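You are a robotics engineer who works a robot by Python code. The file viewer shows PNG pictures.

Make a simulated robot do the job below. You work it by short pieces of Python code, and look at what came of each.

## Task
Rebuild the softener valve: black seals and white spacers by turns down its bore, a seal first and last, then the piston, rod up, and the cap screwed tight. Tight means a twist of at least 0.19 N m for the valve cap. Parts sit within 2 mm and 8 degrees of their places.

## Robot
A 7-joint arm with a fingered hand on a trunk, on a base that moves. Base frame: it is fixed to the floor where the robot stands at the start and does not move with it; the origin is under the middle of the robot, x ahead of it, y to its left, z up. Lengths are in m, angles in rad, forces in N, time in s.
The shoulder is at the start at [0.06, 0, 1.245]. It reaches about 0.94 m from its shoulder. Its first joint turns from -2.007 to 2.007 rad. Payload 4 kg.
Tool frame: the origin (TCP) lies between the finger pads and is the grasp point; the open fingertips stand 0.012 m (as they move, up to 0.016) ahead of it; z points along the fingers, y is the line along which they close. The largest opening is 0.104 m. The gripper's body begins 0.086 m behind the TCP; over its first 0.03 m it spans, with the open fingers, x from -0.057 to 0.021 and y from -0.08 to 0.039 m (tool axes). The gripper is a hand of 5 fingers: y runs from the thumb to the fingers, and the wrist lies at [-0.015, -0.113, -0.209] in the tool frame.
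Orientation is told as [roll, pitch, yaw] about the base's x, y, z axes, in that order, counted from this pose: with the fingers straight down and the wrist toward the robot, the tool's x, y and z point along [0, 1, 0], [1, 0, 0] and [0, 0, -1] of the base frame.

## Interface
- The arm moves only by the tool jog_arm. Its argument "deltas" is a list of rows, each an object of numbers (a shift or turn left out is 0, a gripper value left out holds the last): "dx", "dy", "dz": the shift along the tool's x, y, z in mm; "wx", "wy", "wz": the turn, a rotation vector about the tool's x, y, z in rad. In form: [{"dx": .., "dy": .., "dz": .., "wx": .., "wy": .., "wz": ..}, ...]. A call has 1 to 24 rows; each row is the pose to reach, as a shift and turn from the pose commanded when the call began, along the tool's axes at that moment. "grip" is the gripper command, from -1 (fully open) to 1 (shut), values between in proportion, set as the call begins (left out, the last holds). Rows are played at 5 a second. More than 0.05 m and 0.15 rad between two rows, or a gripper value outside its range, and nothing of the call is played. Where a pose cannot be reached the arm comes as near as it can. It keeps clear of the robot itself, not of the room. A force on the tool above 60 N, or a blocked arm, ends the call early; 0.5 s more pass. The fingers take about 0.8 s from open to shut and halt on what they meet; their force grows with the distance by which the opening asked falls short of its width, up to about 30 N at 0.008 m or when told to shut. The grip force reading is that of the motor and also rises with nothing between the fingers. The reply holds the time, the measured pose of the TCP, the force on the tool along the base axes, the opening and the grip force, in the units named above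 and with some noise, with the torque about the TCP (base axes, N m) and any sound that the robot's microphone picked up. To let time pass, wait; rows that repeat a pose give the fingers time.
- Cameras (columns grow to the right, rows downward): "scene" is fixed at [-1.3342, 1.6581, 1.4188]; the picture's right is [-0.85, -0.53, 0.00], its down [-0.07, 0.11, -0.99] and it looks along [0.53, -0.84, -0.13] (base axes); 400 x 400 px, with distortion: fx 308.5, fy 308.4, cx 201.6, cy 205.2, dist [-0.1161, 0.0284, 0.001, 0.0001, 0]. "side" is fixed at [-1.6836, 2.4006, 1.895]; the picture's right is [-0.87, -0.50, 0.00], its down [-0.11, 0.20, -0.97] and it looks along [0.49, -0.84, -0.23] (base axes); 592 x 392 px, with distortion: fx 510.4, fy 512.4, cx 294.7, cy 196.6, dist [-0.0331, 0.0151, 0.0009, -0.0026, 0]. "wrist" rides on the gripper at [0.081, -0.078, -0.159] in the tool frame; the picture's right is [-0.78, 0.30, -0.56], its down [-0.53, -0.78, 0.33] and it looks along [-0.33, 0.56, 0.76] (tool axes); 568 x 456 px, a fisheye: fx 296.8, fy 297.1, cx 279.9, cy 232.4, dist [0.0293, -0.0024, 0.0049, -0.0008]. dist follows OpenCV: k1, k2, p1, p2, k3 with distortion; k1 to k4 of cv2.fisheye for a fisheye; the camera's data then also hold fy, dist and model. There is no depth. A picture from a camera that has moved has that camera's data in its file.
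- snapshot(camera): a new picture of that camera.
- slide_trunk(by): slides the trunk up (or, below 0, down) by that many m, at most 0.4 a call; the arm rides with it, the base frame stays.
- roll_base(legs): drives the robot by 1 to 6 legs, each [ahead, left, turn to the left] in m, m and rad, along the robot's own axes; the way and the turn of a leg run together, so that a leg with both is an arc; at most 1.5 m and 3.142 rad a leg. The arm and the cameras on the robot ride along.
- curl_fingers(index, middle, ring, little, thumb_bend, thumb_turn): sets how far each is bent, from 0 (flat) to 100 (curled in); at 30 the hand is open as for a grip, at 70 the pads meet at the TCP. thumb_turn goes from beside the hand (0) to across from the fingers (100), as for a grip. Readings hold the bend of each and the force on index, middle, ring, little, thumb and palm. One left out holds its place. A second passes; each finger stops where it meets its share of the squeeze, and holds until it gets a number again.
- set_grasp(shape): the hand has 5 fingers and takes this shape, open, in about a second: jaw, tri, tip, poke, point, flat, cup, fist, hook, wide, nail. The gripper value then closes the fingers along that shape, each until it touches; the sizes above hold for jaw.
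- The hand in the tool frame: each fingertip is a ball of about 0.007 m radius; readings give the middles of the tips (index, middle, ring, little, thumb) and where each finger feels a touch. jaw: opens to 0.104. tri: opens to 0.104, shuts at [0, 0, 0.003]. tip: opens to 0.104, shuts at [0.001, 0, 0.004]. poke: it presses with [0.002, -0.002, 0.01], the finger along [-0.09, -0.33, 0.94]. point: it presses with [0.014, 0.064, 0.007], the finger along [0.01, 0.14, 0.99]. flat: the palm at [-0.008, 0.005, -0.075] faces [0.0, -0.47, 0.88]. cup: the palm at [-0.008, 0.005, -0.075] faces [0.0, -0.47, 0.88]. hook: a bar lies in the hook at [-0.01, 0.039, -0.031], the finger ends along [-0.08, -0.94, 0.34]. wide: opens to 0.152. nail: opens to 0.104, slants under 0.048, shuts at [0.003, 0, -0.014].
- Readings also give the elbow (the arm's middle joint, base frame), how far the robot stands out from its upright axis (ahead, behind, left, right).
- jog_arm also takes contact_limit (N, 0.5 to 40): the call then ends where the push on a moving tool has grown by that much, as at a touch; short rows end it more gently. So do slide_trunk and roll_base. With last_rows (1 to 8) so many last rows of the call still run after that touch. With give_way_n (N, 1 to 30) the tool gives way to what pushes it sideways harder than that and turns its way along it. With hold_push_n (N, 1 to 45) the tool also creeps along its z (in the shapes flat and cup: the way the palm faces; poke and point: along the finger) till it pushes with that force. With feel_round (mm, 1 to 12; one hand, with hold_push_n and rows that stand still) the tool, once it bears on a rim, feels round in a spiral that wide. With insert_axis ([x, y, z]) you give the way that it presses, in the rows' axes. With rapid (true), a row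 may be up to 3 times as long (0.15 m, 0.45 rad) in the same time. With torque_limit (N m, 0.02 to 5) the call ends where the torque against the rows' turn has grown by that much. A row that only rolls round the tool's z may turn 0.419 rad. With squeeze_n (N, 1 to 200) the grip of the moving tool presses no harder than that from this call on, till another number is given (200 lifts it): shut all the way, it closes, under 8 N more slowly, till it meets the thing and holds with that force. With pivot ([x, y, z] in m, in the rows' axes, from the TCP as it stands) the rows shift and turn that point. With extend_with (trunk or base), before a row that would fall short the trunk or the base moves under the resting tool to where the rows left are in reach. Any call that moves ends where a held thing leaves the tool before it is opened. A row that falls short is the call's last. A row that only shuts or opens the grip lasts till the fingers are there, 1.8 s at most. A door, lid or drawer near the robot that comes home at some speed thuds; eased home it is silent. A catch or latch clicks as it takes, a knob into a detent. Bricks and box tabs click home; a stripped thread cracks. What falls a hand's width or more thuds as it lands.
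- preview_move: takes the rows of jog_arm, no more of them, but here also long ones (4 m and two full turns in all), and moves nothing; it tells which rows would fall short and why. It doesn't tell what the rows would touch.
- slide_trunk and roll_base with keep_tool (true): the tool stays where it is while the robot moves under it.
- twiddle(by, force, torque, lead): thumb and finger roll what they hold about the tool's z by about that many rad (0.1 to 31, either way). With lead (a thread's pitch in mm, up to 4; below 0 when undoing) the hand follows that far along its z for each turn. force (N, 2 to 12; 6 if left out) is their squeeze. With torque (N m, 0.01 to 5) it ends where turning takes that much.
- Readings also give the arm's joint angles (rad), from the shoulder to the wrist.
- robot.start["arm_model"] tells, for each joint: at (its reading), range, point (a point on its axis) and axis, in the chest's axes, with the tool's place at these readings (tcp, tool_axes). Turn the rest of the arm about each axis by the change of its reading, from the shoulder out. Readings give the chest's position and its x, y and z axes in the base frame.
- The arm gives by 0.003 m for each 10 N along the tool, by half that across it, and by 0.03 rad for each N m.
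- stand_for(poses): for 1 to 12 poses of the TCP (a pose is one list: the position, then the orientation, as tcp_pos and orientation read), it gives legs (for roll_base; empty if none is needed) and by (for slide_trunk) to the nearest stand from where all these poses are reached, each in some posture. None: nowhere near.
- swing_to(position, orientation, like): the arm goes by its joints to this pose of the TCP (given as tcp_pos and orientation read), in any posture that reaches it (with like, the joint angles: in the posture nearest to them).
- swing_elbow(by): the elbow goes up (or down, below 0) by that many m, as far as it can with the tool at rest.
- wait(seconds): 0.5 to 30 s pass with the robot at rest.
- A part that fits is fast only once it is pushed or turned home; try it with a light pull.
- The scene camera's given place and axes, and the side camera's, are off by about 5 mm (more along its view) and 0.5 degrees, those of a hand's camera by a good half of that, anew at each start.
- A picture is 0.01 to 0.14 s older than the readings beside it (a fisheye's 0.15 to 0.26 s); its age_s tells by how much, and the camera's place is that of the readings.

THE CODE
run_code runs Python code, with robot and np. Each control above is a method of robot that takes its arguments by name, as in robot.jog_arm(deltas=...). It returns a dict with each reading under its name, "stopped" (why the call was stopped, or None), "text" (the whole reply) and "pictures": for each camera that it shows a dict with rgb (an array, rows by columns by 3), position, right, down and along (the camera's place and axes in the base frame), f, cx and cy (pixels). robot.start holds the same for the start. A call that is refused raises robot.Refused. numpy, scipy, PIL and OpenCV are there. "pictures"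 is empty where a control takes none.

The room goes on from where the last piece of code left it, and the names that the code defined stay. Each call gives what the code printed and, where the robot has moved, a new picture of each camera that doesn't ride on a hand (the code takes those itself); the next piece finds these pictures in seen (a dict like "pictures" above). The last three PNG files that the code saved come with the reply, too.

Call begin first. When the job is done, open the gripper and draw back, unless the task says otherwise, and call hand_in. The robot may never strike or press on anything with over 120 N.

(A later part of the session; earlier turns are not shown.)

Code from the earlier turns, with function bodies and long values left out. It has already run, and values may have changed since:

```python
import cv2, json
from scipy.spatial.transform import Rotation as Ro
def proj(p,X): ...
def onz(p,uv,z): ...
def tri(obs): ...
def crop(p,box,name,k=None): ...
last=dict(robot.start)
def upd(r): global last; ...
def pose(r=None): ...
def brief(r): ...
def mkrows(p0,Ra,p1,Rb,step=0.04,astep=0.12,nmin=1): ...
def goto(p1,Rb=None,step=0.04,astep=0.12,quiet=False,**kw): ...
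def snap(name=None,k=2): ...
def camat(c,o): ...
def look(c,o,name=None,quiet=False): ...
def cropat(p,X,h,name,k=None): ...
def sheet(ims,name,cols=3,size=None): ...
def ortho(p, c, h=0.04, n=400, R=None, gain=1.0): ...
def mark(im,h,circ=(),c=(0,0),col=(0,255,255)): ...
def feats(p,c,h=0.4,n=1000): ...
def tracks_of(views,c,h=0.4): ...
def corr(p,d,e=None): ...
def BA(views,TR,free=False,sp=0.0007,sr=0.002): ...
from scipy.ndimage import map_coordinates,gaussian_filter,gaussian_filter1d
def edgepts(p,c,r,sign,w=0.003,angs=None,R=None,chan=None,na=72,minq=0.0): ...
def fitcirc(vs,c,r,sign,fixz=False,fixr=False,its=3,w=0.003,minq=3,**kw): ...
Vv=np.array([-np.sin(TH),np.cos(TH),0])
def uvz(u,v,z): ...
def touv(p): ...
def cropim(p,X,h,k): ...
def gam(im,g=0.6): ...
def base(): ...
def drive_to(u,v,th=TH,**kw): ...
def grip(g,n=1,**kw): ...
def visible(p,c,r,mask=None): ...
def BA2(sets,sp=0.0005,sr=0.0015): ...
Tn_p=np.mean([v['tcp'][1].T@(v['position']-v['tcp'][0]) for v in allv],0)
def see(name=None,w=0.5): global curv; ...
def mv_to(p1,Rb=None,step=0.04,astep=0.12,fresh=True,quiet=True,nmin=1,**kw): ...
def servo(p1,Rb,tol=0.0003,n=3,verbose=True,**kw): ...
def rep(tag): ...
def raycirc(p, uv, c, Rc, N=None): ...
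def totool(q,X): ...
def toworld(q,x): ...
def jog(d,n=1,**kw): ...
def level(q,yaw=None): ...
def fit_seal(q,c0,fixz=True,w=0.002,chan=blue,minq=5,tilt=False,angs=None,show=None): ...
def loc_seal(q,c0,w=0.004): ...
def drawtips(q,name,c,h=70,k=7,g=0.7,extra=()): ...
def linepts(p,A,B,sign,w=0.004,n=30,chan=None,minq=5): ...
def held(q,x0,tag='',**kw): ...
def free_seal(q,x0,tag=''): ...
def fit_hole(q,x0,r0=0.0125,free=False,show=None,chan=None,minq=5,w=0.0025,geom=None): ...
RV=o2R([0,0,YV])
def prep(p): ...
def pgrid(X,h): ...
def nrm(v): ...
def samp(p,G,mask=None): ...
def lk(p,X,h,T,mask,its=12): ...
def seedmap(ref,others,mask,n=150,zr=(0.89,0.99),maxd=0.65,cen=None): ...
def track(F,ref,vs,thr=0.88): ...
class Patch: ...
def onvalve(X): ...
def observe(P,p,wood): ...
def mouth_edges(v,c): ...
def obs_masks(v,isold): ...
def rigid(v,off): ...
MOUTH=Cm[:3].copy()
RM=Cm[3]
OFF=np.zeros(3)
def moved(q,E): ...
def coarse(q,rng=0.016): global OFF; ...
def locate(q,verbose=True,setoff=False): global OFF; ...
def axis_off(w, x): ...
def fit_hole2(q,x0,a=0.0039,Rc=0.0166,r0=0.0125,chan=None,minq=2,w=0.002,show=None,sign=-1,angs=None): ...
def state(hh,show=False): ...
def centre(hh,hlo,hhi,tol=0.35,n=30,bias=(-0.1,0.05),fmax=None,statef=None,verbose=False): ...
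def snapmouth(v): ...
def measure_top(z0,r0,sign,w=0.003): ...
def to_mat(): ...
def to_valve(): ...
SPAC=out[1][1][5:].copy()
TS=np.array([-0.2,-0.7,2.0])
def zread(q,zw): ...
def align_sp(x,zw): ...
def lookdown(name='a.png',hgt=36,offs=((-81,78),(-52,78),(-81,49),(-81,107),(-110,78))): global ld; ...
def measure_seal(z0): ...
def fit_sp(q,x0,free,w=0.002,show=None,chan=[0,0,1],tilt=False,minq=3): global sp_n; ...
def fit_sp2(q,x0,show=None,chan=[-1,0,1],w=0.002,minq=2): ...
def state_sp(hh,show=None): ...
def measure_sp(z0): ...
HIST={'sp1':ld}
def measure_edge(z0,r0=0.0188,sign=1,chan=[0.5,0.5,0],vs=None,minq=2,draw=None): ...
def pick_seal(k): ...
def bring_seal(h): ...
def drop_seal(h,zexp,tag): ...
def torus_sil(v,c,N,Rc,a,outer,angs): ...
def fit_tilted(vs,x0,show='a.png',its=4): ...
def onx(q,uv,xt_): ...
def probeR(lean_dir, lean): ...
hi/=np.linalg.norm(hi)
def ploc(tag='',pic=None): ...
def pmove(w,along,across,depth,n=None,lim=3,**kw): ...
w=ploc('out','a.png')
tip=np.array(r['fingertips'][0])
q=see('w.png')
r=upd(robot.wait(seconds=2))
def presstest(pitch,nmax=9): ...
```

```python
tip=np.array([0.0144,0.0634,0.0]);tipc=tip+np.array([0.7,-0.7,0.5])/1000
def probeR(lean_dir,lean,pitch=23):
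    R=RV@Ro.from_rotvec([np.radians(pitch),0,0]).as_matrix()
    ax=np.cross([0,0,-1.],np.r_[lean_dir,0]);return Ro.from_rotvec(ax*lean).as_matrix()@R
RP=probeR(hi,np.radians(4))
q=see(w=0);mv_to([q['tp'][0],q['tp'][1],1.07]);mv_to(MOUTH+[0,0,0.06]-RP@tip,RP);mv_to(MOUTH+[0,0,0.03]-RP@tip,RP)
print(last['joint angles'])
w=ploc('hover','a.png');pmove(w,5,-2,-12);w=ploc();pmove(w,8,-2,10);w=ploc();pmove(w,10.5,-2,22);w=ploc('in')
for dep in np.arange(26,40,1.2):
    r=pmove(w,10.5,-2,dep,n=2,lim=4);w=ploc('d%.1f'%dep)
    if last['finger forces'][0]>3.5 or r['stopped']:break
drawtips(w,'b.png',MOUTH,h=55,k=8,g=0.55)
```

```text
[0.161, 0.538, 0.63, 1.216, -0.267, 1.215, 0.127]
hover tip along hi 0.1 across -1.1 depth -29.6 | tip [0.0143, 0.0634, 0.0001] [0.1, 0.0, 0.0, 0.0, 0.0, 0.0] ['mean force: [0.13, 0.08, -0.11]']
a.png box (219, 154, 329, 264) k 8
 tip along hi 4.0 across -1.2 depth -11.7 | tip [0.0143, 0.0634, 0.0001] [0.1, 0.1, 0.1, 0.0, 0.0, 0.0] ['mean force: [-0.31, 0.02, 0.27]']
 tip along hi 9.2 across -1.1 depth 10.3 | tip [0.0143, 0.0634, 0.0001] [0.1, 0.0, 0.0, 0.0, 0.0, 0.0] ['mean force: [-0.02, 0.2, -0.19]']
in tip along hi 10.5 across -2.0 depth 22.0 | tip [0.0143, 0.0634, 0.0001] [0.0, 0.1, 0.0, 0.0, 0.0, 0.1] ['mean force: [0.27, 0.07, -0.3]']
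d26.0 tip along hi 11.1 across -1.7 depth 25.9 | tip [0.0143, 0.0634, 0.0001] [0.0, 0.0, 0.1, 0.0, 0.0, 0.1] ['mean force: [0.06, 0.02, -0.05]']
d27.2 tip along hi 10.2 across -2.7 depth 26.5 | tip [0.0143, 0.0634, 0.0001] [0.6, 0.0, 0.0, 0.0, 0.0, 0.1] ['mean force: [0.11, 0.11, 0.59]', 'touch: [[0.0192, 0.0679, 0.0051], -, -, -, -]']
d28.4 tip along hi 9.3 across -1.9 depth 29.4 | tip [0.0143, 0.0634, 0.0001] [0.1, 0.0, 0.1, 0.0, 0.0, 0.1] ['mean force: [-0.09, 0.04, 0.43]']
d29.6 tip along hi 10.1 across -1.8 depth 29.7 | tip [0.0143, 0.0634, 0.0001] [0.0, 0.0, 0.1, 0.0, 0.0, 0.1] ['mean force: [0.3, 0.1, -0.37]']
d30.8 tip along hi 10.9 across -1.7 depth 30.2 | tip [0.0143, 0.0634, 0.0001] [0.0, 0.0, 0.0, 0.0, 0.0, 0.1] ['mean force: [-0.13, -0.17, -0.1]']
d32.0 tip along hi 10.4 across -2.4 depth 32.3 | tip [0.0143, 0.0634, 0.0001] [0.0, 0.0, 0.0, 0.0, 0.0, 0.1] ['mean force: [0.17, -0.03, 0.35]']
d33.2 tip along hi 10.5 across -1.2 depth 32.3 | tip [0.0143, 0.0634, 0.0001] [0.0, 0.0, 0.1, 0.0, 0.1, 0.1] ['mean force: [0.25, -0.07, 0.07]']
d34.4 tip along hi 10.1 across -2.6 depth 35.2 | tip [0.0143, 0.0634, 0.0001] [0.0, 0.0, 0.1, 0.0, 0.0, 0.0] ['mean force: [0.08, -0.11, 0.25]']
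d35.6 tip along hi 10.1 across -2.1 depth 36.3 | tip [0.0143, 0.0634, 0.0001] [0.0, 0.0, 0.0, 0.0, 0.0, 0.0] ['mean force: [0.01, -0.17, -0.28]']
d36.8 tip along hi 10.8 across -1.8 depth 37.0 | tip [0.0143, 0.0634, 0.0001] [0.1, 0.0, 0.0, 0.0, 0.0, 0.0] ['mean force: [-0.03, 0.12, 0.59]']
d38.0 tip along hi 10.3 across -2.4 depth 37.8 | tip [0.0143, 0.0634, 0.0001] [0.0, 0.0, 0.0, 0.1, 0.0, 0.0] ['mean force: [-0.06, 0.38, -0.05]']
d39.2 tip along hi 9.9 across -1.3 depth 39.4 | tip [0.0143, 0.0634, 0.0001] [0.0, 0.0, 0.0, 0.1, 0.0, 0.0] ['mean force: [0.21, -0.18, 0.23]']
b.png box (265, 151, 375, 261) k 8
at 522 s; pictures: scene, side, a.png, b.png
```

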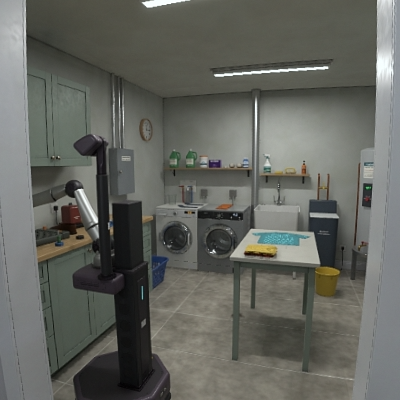

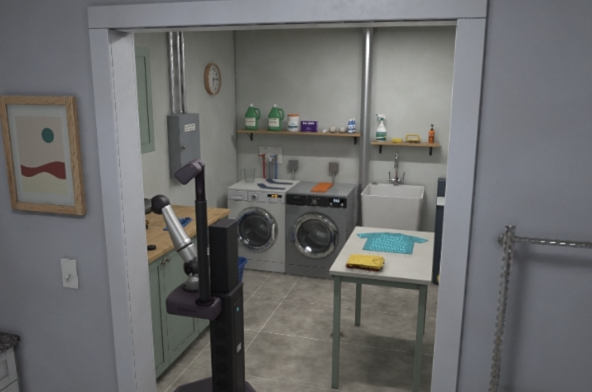

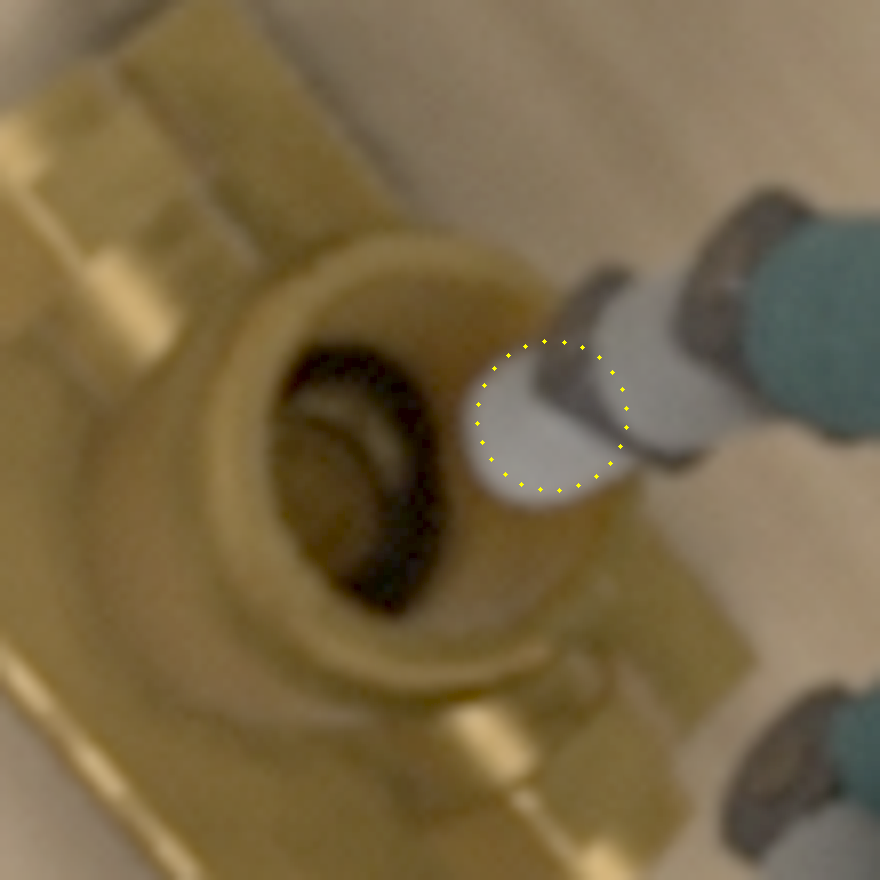

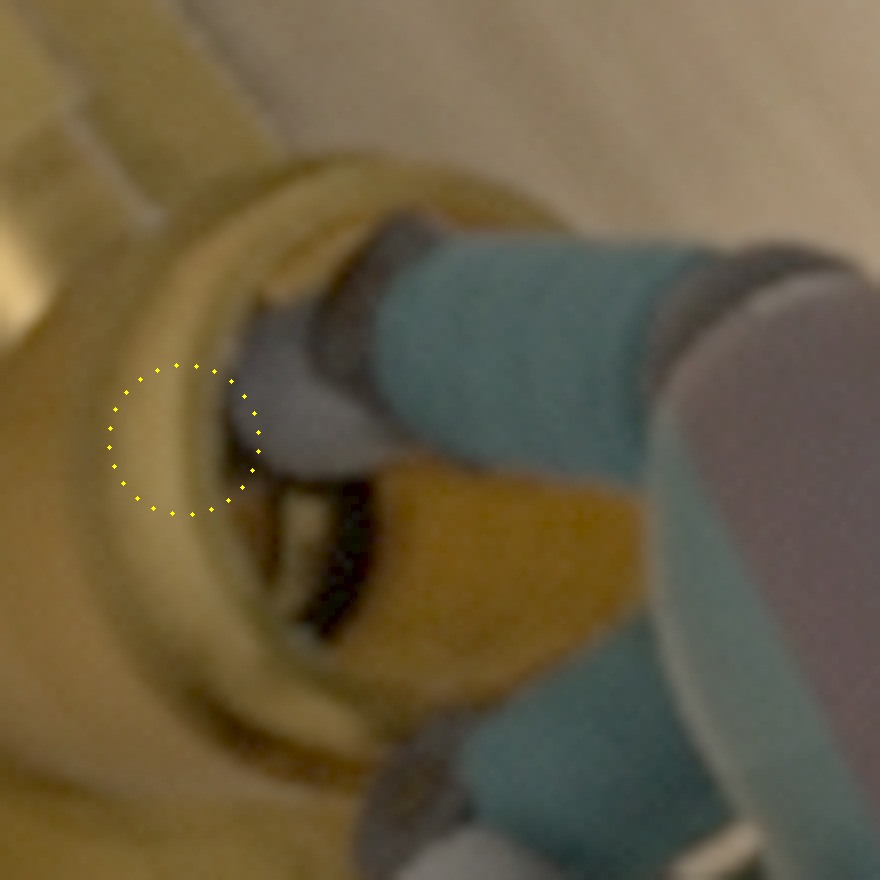

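```python
for dep in np.arange(40.4,46,0.9):
    r=pmove(w,10.5,-2,dep,n=2,lim=4);w=ploc('d%.1f'%dep)
    if max(last['finger forces'])>1.5 or r['stopped']:break
pmove(w,6,-2,25,lim=6);w=ploc();pmove(w,2,-2,-30,lim=6);w=ploc()
mv_to(w['tp']+[0,0,0.03]);mv_to(MOUTH+[-0.03,0,0.08],RV)
upd(robot.set_grasp(shape='tri'));grip(0.0,2)
lookdown();HIST['s2b']=ld;measure_seal(MOUTH[2]-0.0515);measure_edge(MOUTH[2]-0.0515)
```

```text
d40.4 tip along hi 10.8 across -2.8 depth 40.6 | tip [0.0143, 0.0634, 0.0001] [0.1, 0.3, 0.1, 0.0, 0.0, 0.0] ['mean force: [-0.46, -0.32, 0.46]', 'touch: [-, [-0.0063, 0.0294, -0.0304], -, -, -]']
d41.3 tip along hi 10.4 across -1.7 depth 40.2 | tip [0.0143, 0.0634, 0.0001] [0.1, 1.0, 0.0, 0.0, 0.0, 0.0] ['mean force: [-0.97, -0.85, 0.26]', 'touch: [-, [-0.0065, 0.0302, -0.0299], -, -, -]']
d42.2 tip along hi 10.0 across -1.3 depth 41.4 | tip [0.0143, 0.0634, 0.0001] [0.5, 2.8, 0.1, 0.1, 0.1, 0.0] ['mean force: [-0.82, -2.12, 2.62]', 'touch: [[0.0178, 0.0679, 0.0052], [-0.0066, 0.0293, -0.0312], -, -, -]']
 tip along hi 6.9 across -2.0 depth 27.8 | tip [0.0143, 0.0634, 0.0001] [0.0, 0.1, 0.1, 0.1, 0.0, 0.1] ['mean force: [-0.04, 0.24, 0.08]']
 tip along hi 2.3 across -3.1 depth -30.3 | tip [0.0143, 0.0634, 0.0001] [0.0, 0.0, 0.0, 0.1, 0.0, 0.0] ['mean force: [-0.33, -0.13, -0.04]']
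seal: off [-0.43  0.25] centre under rim 48.0 Rc 16.75 tilt deg [ 11.1 -12.9] res 0.34
edge: off [-0.08  0.11] under rim 51.1 r 18.88 tilt deg [ 7.5 -3.6] res 0.12 250
at 547 s; pictures: scene, side, a.png
```

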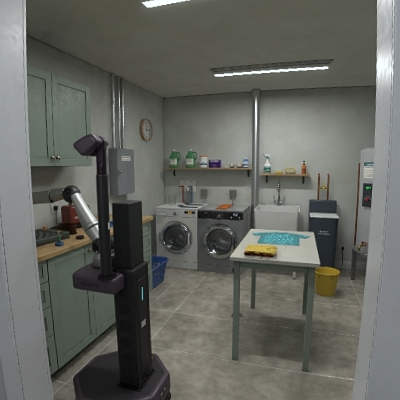

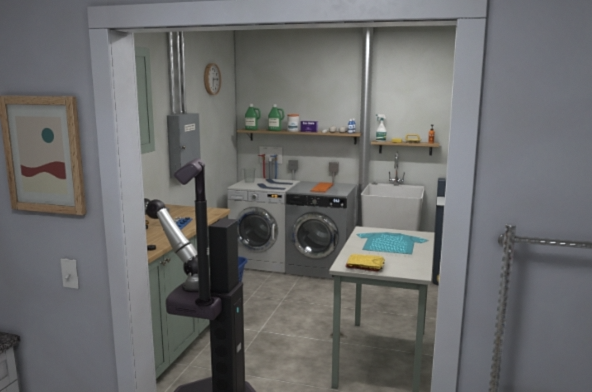

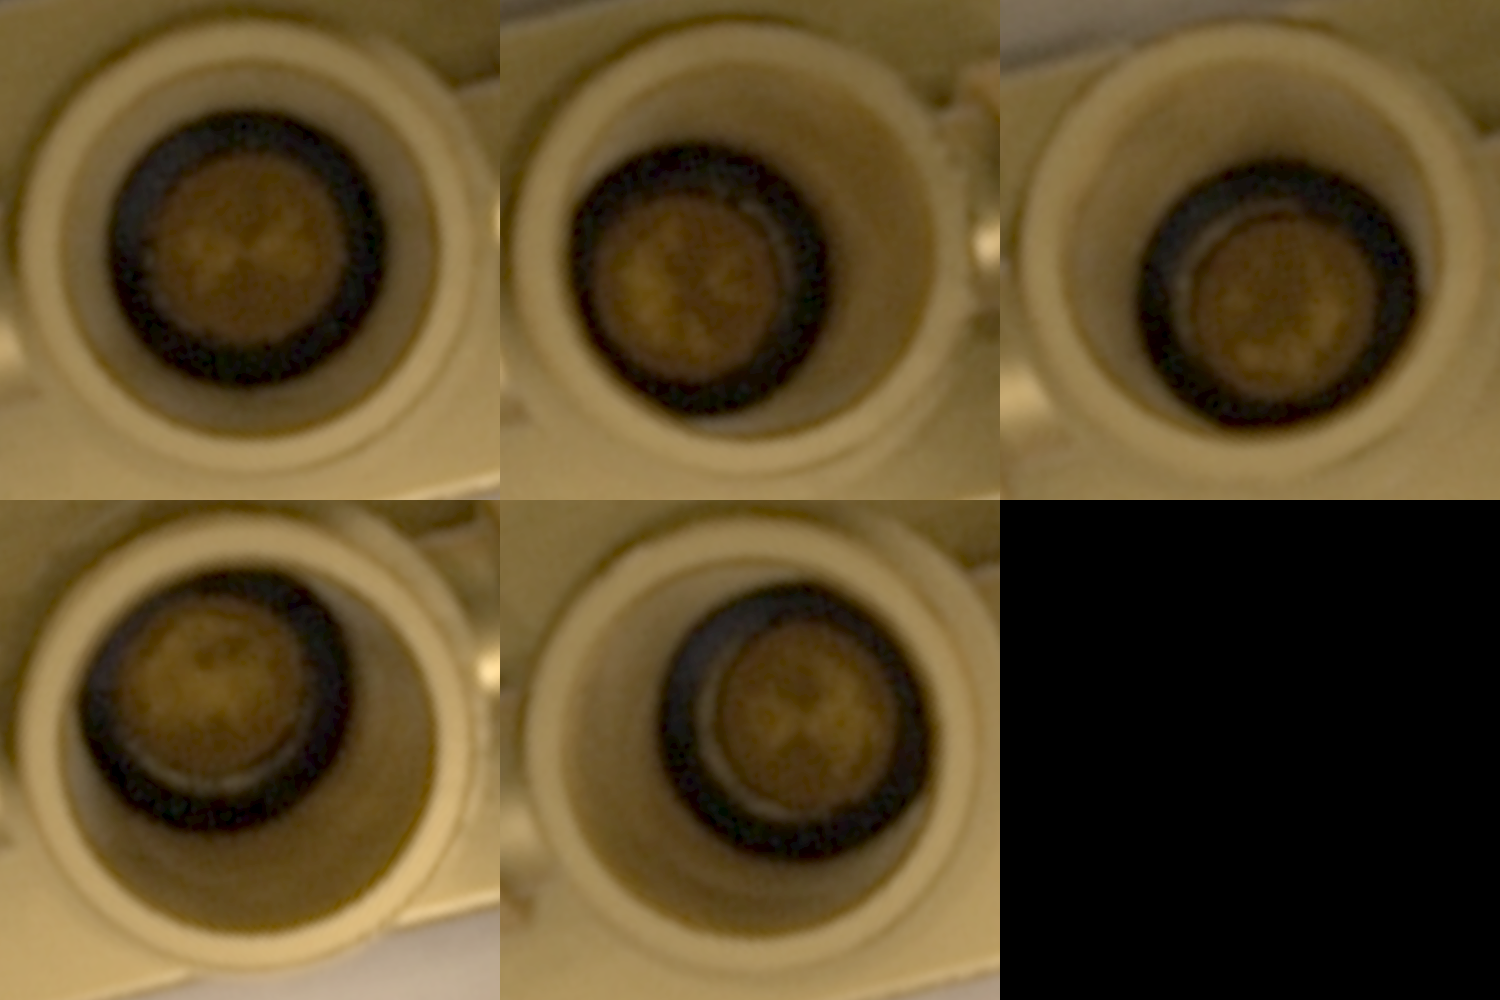

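```python
def pick_sp(k):
    c0=SPAC[k];grip(0.0,1,squeeze_n=3)
    mv_to(c0+[0,0,0.045],[0,0,0.42]);q=see()
    c=fitcirc([q],c0,0.0132,1,fixz=True,w=0.004)[0];assert np.linalg.norm(c-c0)<0.005
    d=totool(q,c)*1000-TS-[0,0,16];jog(np.r_[d,level(q,0.42)],n=2);q=see()
    x=fit_sp(q,totool(q,fitcirc([q],c,0.0132,1,fixz=True,w=0.003)[0]),True,minq=8)
    r=jog(x*1000-TS-[0,0,3],n=2,contact_limit=3);assert not r['stopped'];q=see()
    x=fit_sp(q,totool(q,fitcirc([q],c,0.0132,1,fixz=True,w=0.003)[0]),True,minq=8)
    xp=align_sp(x,c0[2]);print('pre',xp)
    r=grip(1,1,squeeze_n=3);q=see();h=fit_sp(q,xp,False,tilt=True,minq=8);assert 0.027<last['width']<0.036
    jog([0,0,-12],n=3);q=see();h=fit_sp(q,h,False,show='a.png',tilt=True,minq=8);h2=fit_sp(q,h,True,tilt=True,minq=8);print(last['finger forces'])
    jog([0,0,-40],n=2);return h
to_mat()
h=pick_sp(1)
```

```text
t 553.8 p [0.6399, -0.0879, 1.0975] o [-0.01, 0.0, 0.444] F [-0.2, 1.1, -0.4] M [-0.01, -0.03, 0.0] w 0.0511 gf 0.0 ff [0.0, 0.0, 0.0, 0.0, 0.0, 0.1]  
   base [ 0.0271 -0.3576  0.    ] 0.27
   sp [-1.77 -1.19 16.83] worldz 0.928 bias -0.17 tilt [0. 0.] res 0.08 76 / 77
   sp [-0.35 -0.72  5.81] worldz 0.9285 bias -0.27 tilt [0. 0.] res 0.08 77 / 77
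   sp [-0.18 -0.86  2.93] worldz 0.9276 bias -0.26 tilt [0. 0.] res 0.05 75 / 77
   sp [-1.14 -0.94  2.07] worldz 0.9276 bias -0.23 tilt [0. 0.] res 0.05 77 / 77
   sp [ 0.33 -0.45  2.51] worldz 0.9274 bias -0.23 tilt [0. 0.] res 0.07 74 / 77
   sp [ 0.35 -0.6   1.59] worldz 0.927 bias -0.23 tilt [0. 0.] res 0.08 74 / 77
  reading-minus-size mm [1.33 1.13 0.84 1.14]
pre [ 0.0001 -0.0004  0.002 ]
   sp [ 0.09 -1.23  1.99] worldz 0.9269 bias -0.25 tilt [-0.1 -0.3] res 0.07 71 / 77
a.png box (224, 240, 324, 340) k 8
   sp [ 0.58 -1.48  1.99] worldz 0.9374 bias -0.36 tilt [-0.2  0.3] res 0.08 69 / 75
   sp [ 0.68 -1.58  1.77] worldz 0.9376 bias -0.36 tilt [-0.1  0.4] res 0.09 69 / 75
[1.9, 1.6, 0.0, 0.0, 3.4, 0.0]
at 568 s; pictures: scene, side, a.png
```

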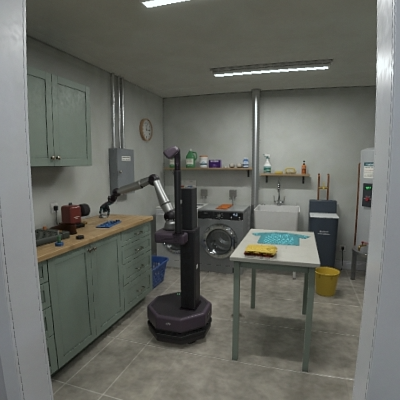

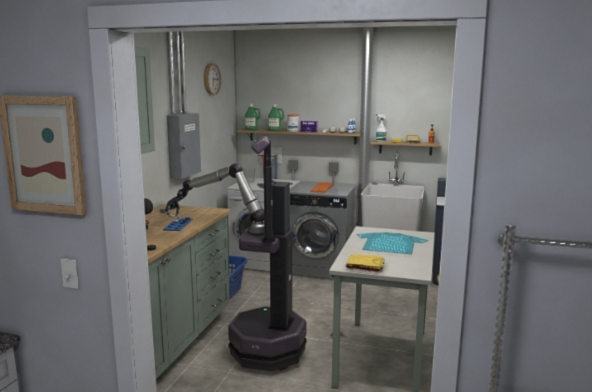

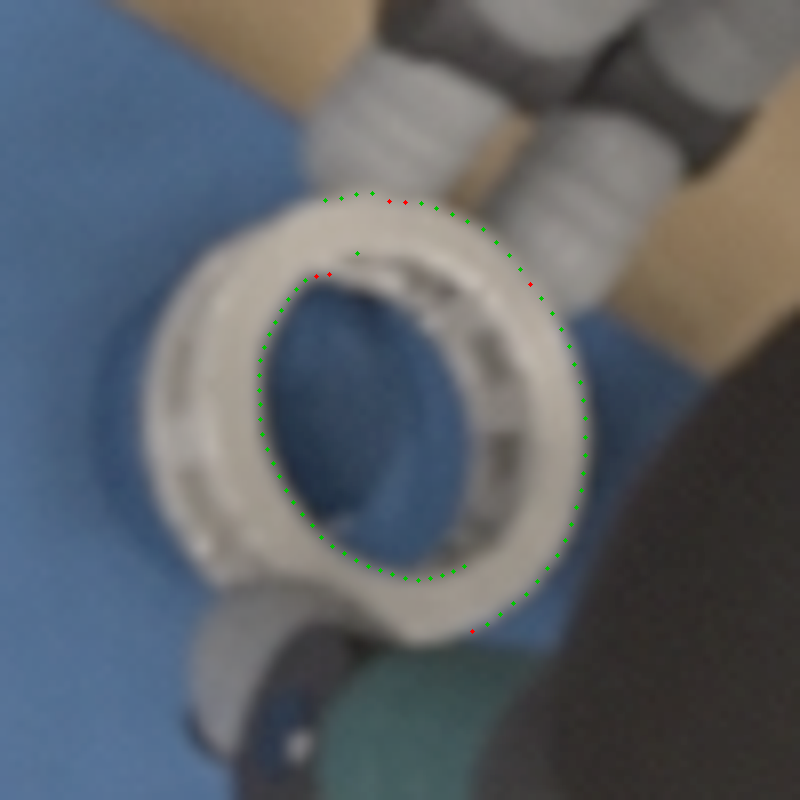

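```python
def bring_sp(h):
    to_valve();q=see();x,xm=fit_sp2(q,h);assert np.linalg.norm(xm-h)<0.002;h=xm
    mv_to(MOUTH+[0,0,0.042],RV);q=see();coarse(q,0.006);w=locate(q,setoff=True)
    d,hg=axis_off(w,h);jog(np.r_[d+[0,0,hg-19],level(w)],n=2);q=see();w=locate(q);d,hg=axis_off(w,h)
    r=jog(d*0.85+[0,0,hg-14],n=2,contact_limit=2)
    w,h,d,hg=state_sp(h);fmax=[a+0.5 for a in last['finger forces']];lo=12.55-h[2]*1000
    ok,w,h,d,hg=centre(h,lo,lo+1.2,fmax=fmax,statef=state_sp,verbose=True,bias=(0,0))
    return ok,w,h
def drop_sp(zexp,tag):
    r=grip(0.15,1);brief(r);q=see();drawtips(locate(q),'b.png',MOUTH,h=60,k=8,g=0.6)
    lookdown();HIST[tag]=ld;measure_edge(zexp);measure_sp(zexp)
ok,w,h=bring_sp(h)
if ok: drop_sp(MOUTH[2]-0.0393,'sp2')
```

```text
t 575.1 p [0.3864, 0.7631, 1.0978] o [0.005, 0.004, 0.399] F [-0.3, 0.0, -0.2] M [-0.02, -0.02, -0.03] w 0.0308 gf 3.1 ff [1.8, 1.6, 0.0, 0.0, 3.1, 0.1]  
   | touch: [[0.0056, 0.0159, 0.0039], [-0.0058, 0.0169, 0.0038], -, -, [0.0001, -0.0182, 0.0027]]
   base [0.0124 0.614  0.    ] 0.253
   sp2 top [ 0.26 -1.43  1.99] mid [ 0.36 -1.52] H 9.47 bias -0.24 res 0.04 58 / 59
coarse (np.float64(0.9466415038867222), np.float64(0.0), np.float64(0.0))
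   loc n 65 res 0.38 E [ 0.6 -0.1  0.9  0.2  0.5  0.9] mouth(tool) [-2.17  1.58 38.97] tilt [2.7 1.5]
   loc n 66 res 0.4 E [ 0.6 -0.4 -0.5  0.4  2.3  1.8] mouth(tool) [ 0.29 -1.74 22.29] tilt [3.2 1.8]
   loc n 62 res 0.47 E [ 0.9 -1.1 -0.5  2.4  0.5 -0.6] mouth(tool) [ 1.2  -1.6  16.41] tilt [2.9 2.1]
   sp2 top [-0.32 -1.23  1.99] mid [ 0.12 -1.65] H 10.84 bias 0.0 res 0.11 48 / 59
  => off [1.13 0.02] top height 14.41 [1.9, 1.6, 0.1, 0.0, 3.2, 0.0]
0 off [1.11 0.02] h 14.24 x [ 0.05 -1.6   1.99] [1.9, 1.6, 0.1, 0.1, 3.1, 0.1]
1 off [0.79 0.83] h 11.06 x [-0.   -1.57  1.99] [1.8, 1.6, 0.0, 0.0, 3.2, 0.0]
2 off [-0.   0.5] h 12.21 x [-0.03 -1.56  1.99] [1.9, 1.6, 0.0, 0.0, 3.1, 0.0]
3 off [0.04 0.46] h 12.17 x [ 0.02 -1.54  1.99] [1.8, 1.7, 0.1, 0.1, 3.2, 0.0]
4 off [ 0.93 -0.66] h 10.89 x [ 0.04 -1.52  1.99] [1.7, 1.6, 0.1, 0.0, 3.1, 0.1]
5 off [0.12 0.69] h 10.69 x [-0.02 -1.57  1.99] [1.8, 1.5, 0.0, 0.0, 3.2, 0.2]
6 off [-0.06 -0.56] h 11.04 x [ 0.02 -1.54  1.99] [1.8, 1.6, 0.1, 0.0, 3.3, 0.0]
7 off [-0.8   0.21] h 11.27 x [-0.05 -1.59  1.99] [1.7, 1.6, 0.0, 0.0, 3.1, 0.0]
8 off [-0.27 -0.03] h 11.37 x [-0.05 -1.55  1.99] [1.7, 1.6, 0.0, 0.1, 3.2, 0.0]
t 590.7 p [0.4184, 0.9227, 0.9979] o [0.004, 0.003, 0.554] F [-0.5, -0.2, 0.9] M [-0.01, 0.02, 0.0] w 0.0438 gf 0.1 ff [0.0, 0.0, 0.0, 0.0, 0.0, 0.0]  
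   | mean force: [0.05, 0.1, -0.07]
   | joints allow a turn about the tool's z of: [2.094, -1.92]
   loc n 62 res 0.47 E [ 1.2  0.2 -1.1  1.3  1.5 -0.6] mouth(tool) [ 0.13 -0.84 13.49] tilt [3.3 1.5]
b.png box (205, 233, 325, 353) k 8
edge: off [1.03 0.21] under rim 37.8 r 18.85 tilt deg [ 5.5 11.2] res 0.13 258
spacer: off [0.27 0.18] top under rim 46.3 r 13.36 tilt deg [ 5.4 -1.1] res 0.14
at 600 s; pictures: scene, side, b.png, a.png
```

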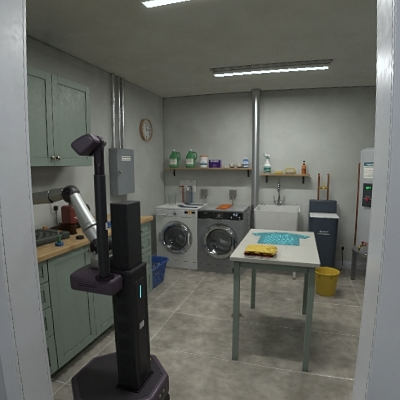

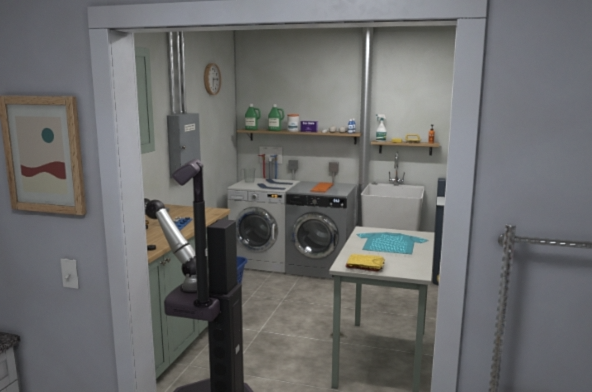

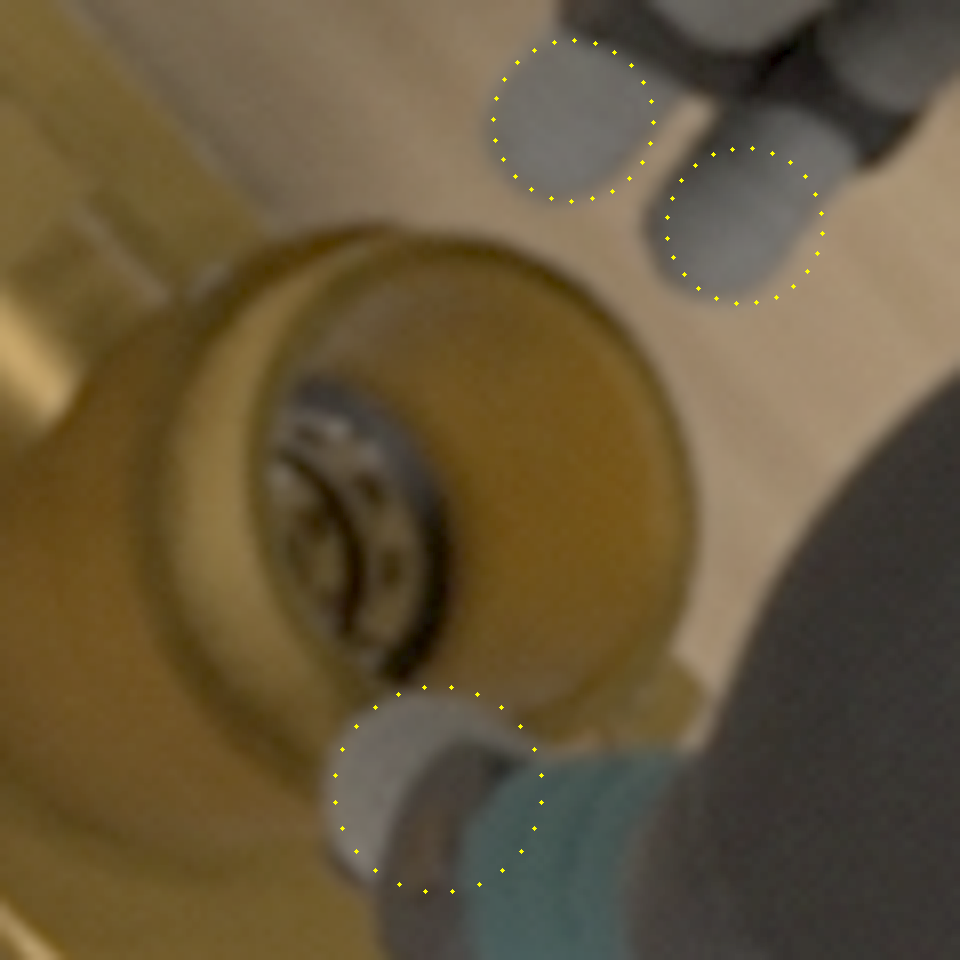

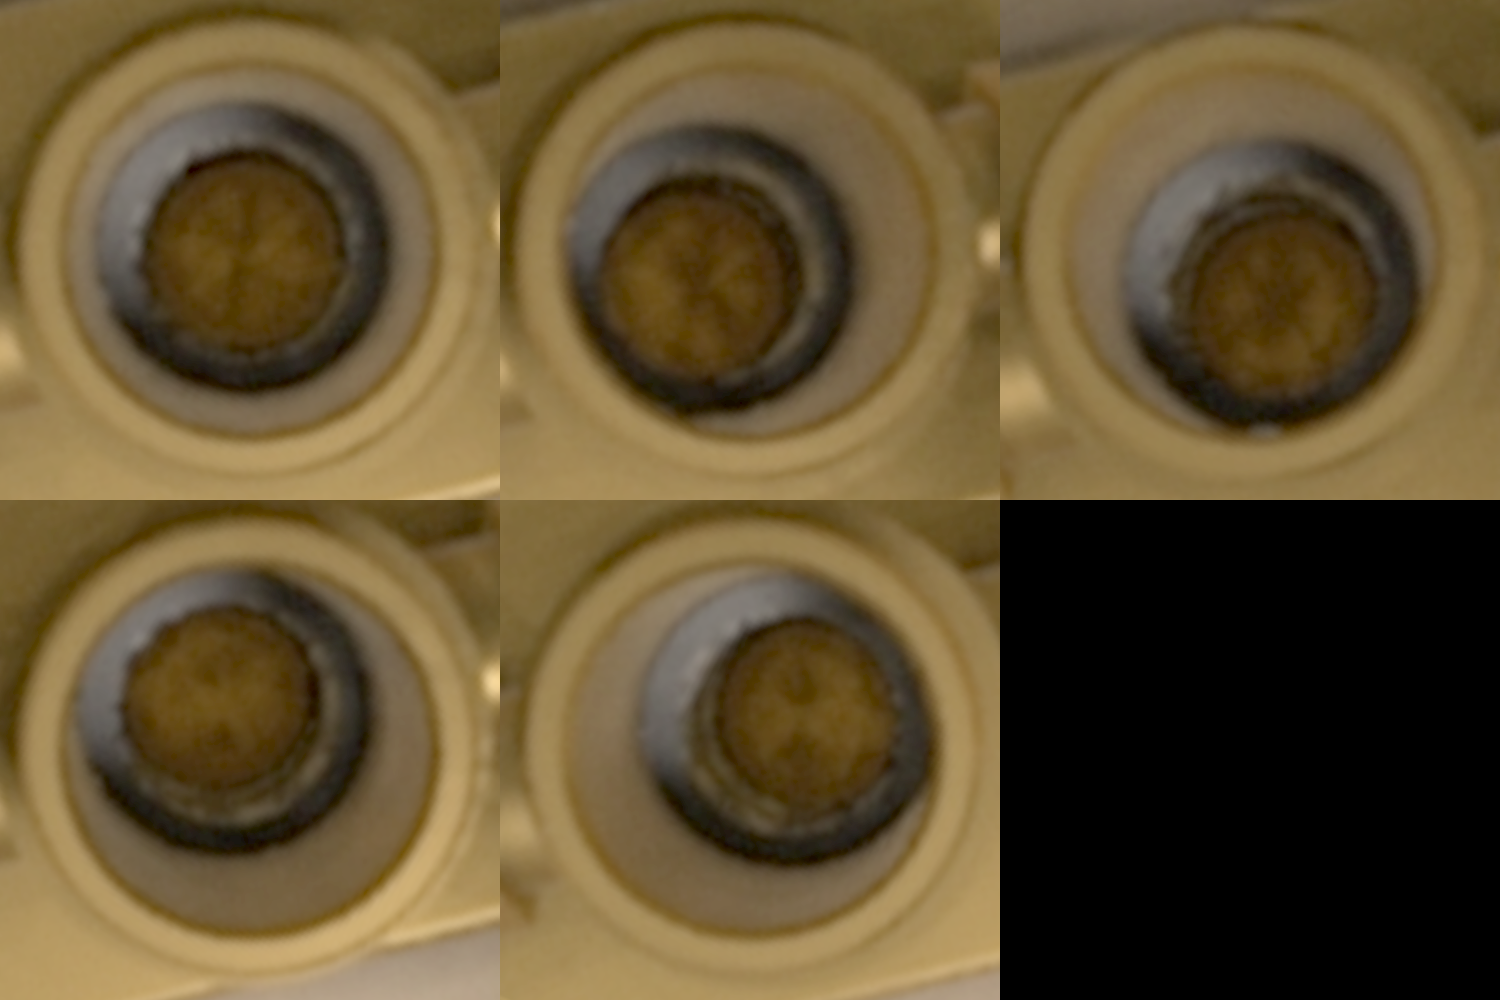

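```python
def chroma(v):
    g=gaussian_filter(v['rgb'].astype(float),(0.5,0.5,0));c=np.log((g[...,0]+4)/(g[...,2]+4))*60
    q=dict(v);q['rgb']=np.repeat(c[...,None],3,2);return q
def oblique(hgt=40,offs=((-20,20),(-20,135),(-140,135),(-140,20))):
    global ob
    ob=[]
    for o in offs:
        mv_to(MOUTH-OFF+RV@np.array([o[0],o[1],-hgt])/1000,RV);a=see(w=0.6);a=moved(a,np.r_[OFF,0,0,0])
        c=fitcirc([a],MOUTH,RM,1,fixz=True,fixr=True,w=0.002)[0];ob.append(snapmouth(moved(a,np.r_[MOUTH-c,0,0,0])))
    return ob
measure_edge(MOUTH[2]-0.039,vs=[chroma(v) for v in ld],chan=[1,0,0],minq=1)
def unwrap(v,R=0.0186,d0=0,d1=0.07):
    a=np.radians(np.arange(0,360,0.5));dd=np.arange(d0,d1,0.0002);A,D=np.meshgrid(a,dd)
    X=MOUTH+np.c_[R*np.cos(A.ravel()),R*np.sin(A.ravel()),-D.ravel()];uv=proj(v,X).reshape(*A.shape,2).astype(np.float32)
    im=cv2.remap(v['rgb'],uv[...,0],uv[...,1],cv2.INTER_CUBIC)
    vis=np.linalg.norm(onz(v,uv.reshape(-1,2),MOUTH[2])[:,:2]-MOUTH[:2],axis=1).reshape(A.shape)<RM
    cam=v['position']-MOUTH;vis&=(cam[0]*np.cos(A)+cam[1]*np.sin(A))<-0.3*np.hypot(cam[0],cam[1])
    im=gam(im,0.5).copy();im[~vis]=0
    for k in range(0,71,10): im[min(int((k/1000-d0)/0.0002),im.shape[0]-1),::8]=(0,255,255)
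    return im
oblique(offs=((-25,25),(-25,130),(-135,130),(-135,25)))
print([last['joint angles']])
sheet([unwrap(v) for v in ob],'a.png',cols=2)
sheet([gam(ortho(v,MOUTH,h=0.026,n=400),0.55) for v in ob],'b.png',cols=4)
```

```text
edge: off [1.2  0.31] under rim 38.4 r 17.62 tilt deg [ 9. 13.] res 0.17 284
Traceback (most recent call last):
  File "code74", line 22, in <module>
    oblique(offs=((-25,25),(-25,130),(-135,130),(-135,25)))
    ~~~~~~~^^^^^^^^^^^^^^^^^^^^^^^^^^^^^^^^^^^^^^^^^^^^^^^^
  File "code74", line 10, in oblique
    c=fitcirc([a],MOUTH,RM,1,fixz=True,fixr=True,w=0.002)[0];ob.append(snapmouth(moved(a,np.r_[MOUTH-c,0,0,0])))
                                                                       ~~~~~~~~~^^^^^^^^^^^^^^^^^^^^^^^^^^^^^^^
  File "code47", line 5, in snapmouth
    e=mouth_edges(v,c);s=least_squares(lambda x:(np.linalg.norm(onz(v,e,MOUTH[2])[:,:2]-x,axis=1)-RM)/0.0002,c[:2],loss='soft_l1',x_scale=0.001);c=np.r_[s.x,MOUTH[2]]
  File "code40", line 49, in mouth_edges
    ok=hm2[e[:,1].astype(int),e[:,0].astype(int)]>0
       ~~~^^^^^^^^^^^^^^^^^^^^^^^^^^^^^^^^^^^^^^^
IndexError: index 456 is out of bounds for axis 0 with size 456
at 603 s; pictures: scene, side
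```

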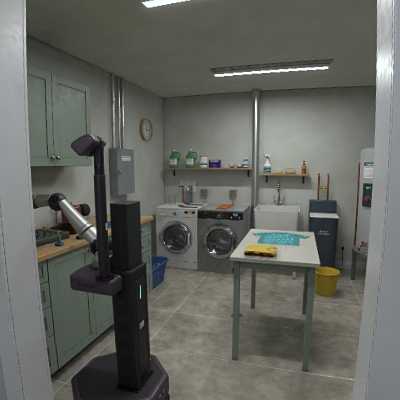

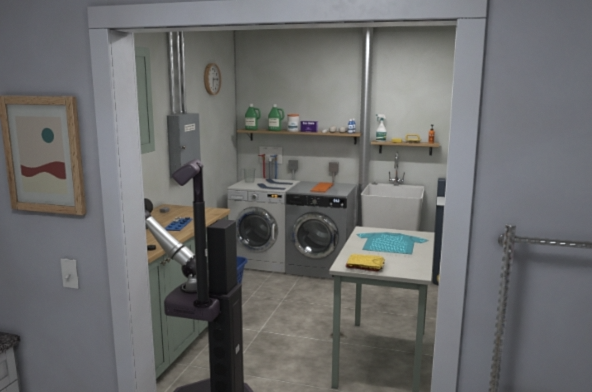

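```python
def oblique(rad=0.095,hgt=0.228,angs=(45,135,225,315)):
    global ob
    ob=[];R=RV@Ro.from_rotvec([np.radians(28),0,0]).as_matrix()@Ro.from_rotvec([0,np.radians(8),0]).as_matrix()
    q=see(w=0)
    if q['tp'][2]<1.05: mv_to([q['tp'][0],q['tp'][1],1.06])
    for a in np.radians(angs):
        c=MOUTH-OFF+[rad*np.cos(a),rad*np.sin(a),hgt];tp=c-R@Tn_p
        low=min((tp+R@np.array(t))[2] for t in last['fingertips'])-0.009;assert low>MOUTH[2]+0.012,low
        mv_to(tp,R);v=see(w=0.6);v=moved(v,np.r_[OFF,0,0,0])
        c=fitcirc([v],MOUTH,RM,1,fixz=True,fixr=True,w=0.002)[0];ob.append(snapmouth(moved(v,np.r_[MOUTH-c,0,0,0])))
    return ob
oblique()
sheet([unwrap(v) for v in ob],'a.png',cols=2)
sheet([gam(ortho(v,MOUTH,h=0.026,n=400),0.55) for v in ob],'b.png',cols=4)
```

```text
t 606.2 p [0.5111, 0.9399, 1.0289] o [0.11, 0.384, 0.546] F [0.9, 0.7, -0.3] M [0.02, 0.02, -0.03] w 0.0438 gf 0.1 ff [0.0, 0.0, 0.1, 0.0, 0.0, 0.0]  
   | out of reach, approached as far as the arm can: row 5 (row 5: joint 4 at its end (1 is at the shoulder); short by 0.011 m and 0.105 rad)
   | joints allow a turn about the tool's z of: [0.349, 0.0]
at 613 s; pictures: scene, side, a.png, b.png
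```

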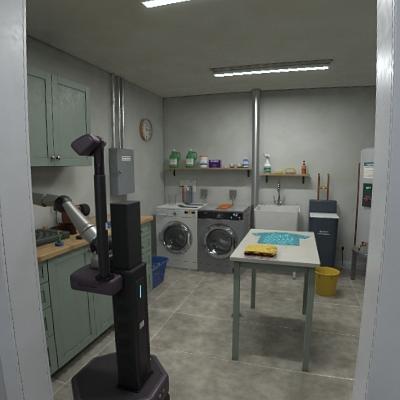

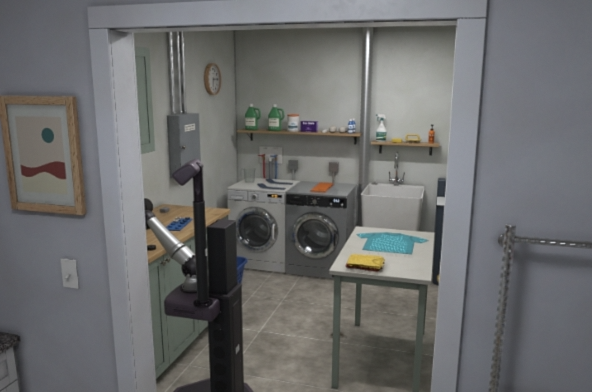

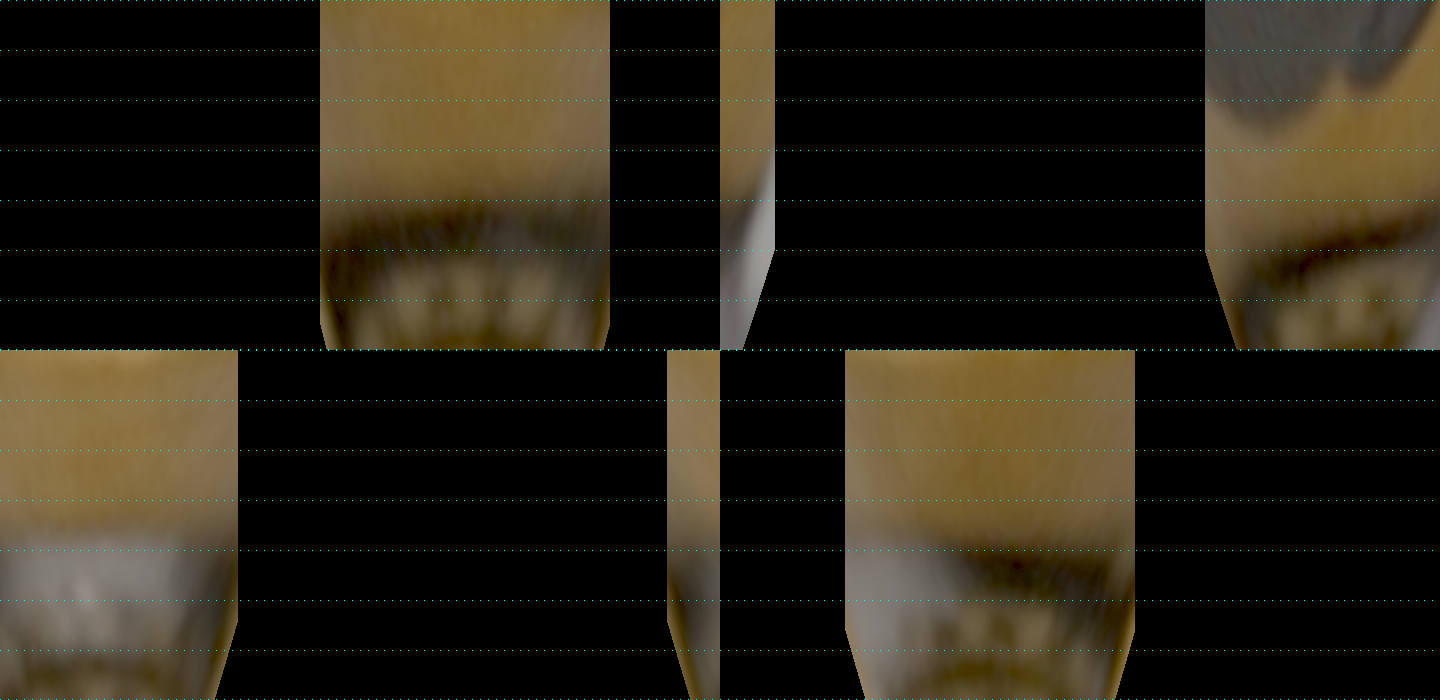

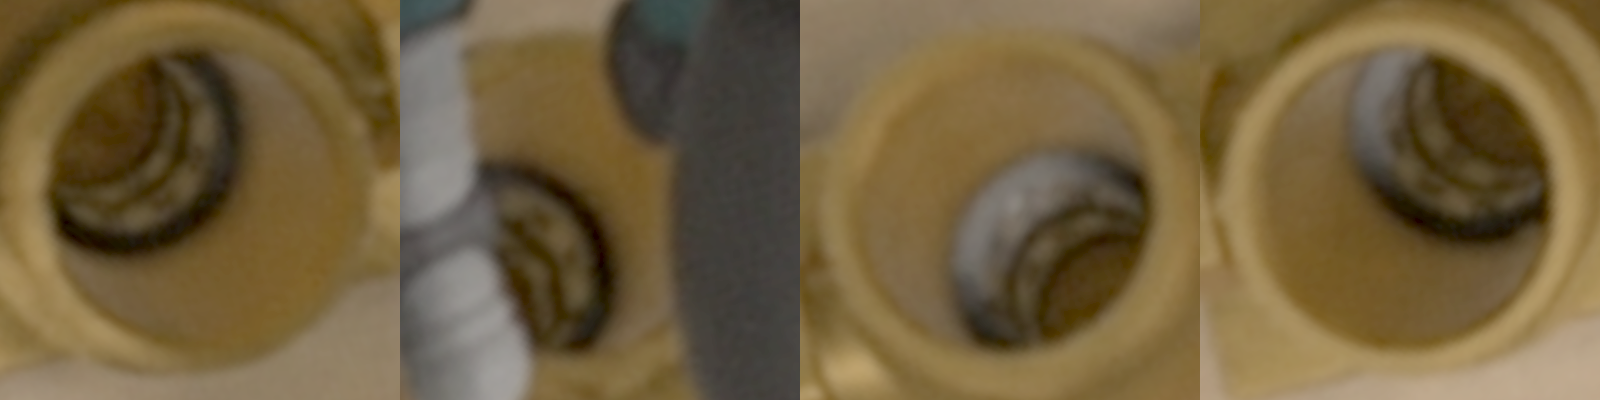

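```python
mv_to(MOUTH+[-0.02,-0.03,0.09],RV)
to_mat()
h=pick_seal(2)
```

```text
t 620.9 p [0.6247, -0.1364, 1.1003] o [-0.006, 0.004, 0.371] F [0.7, 0.7, 0.4] M [0.0, 0.01, -0.01] w 0.0438 gf 0.2 ff [0.0, 0.0, 0.1, 0.0, 0.0, 0.0]  
   base [-0.0017 -0.3448  0.    ] 0.204
   peg(tool) [-1.27 -1.14 43.96] seal [-1.26 -0.69 45.56] free [-1.43 -0.54 45.94] worldz 0.9194 res 0.08 0.1 72 61
   peg(tool) [ 0.43 -0.49 19.51] seal [ 0.39 -0.15 21.11] free [ 0.08  0.12 21.77] worldz 0.9195 res 0.11 0.11 72 66
   peg(tool) [ 1.03 -1.73  9.32] seal [ 0.91 -1.34 10.92] free [ 0.76 -1.22 11.23] worldz 0.9199 res 0.07 0.07 72 70
   peg(tool) [ 1.2  -1.88  4.85] seal [ 1.1  -1.44  6.45] free [ 0.78 -1.16  7.14] worldz 0.9193 res 0.08 0.1 72 65
   peg(tool) [ 0.11 -1.6   4.46] seal [-0.03 -1.14  6.06] free [-0.22 -0.96  6.46] worldz 0.9196 res 0.07 0.09 72 66
   peg(tool) [ 0.1  -1.55  4.5 ] seal [-0.01 -1.11  6.09] free [-0.2  -0.93  6.49] worldz 0.9195 res 0.05 0.09 72 66
   peg(tool) [ 0.08 -1.58  4.01] seal [-0.04 -1.13  5.61] free [-0.18 -1.    5.92] worldz 0.9199 res 0.05 0.11 72 69
  reading-minus-size [ 0.32  0.02  0.01 -0.03 -0.21] pre [-0.11 -1.07  5.76]
gripped ring(tool) [-0.54 -1.92  5.77] free [-1.12 -1.27  7.06] tilt [-1.6 -0.5] res 0.08 54 w 0.0294 ff [2.4, 1.8, 0.0, 0.1, 3.9, 0.0]
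a.png box (222, 243, 322, 343) k 8
lifted ring(tool) [-0.56 -2.02  5.77] free [-0.87 -1.71  6.42] tilt [-0.1 -1.2] res 0.1 52 w 0.0294 ff [2.4, 1.8, 0.1, 0.0, 4.0, 0.0]
at 635 s; pictures: scene, side, a.png
```

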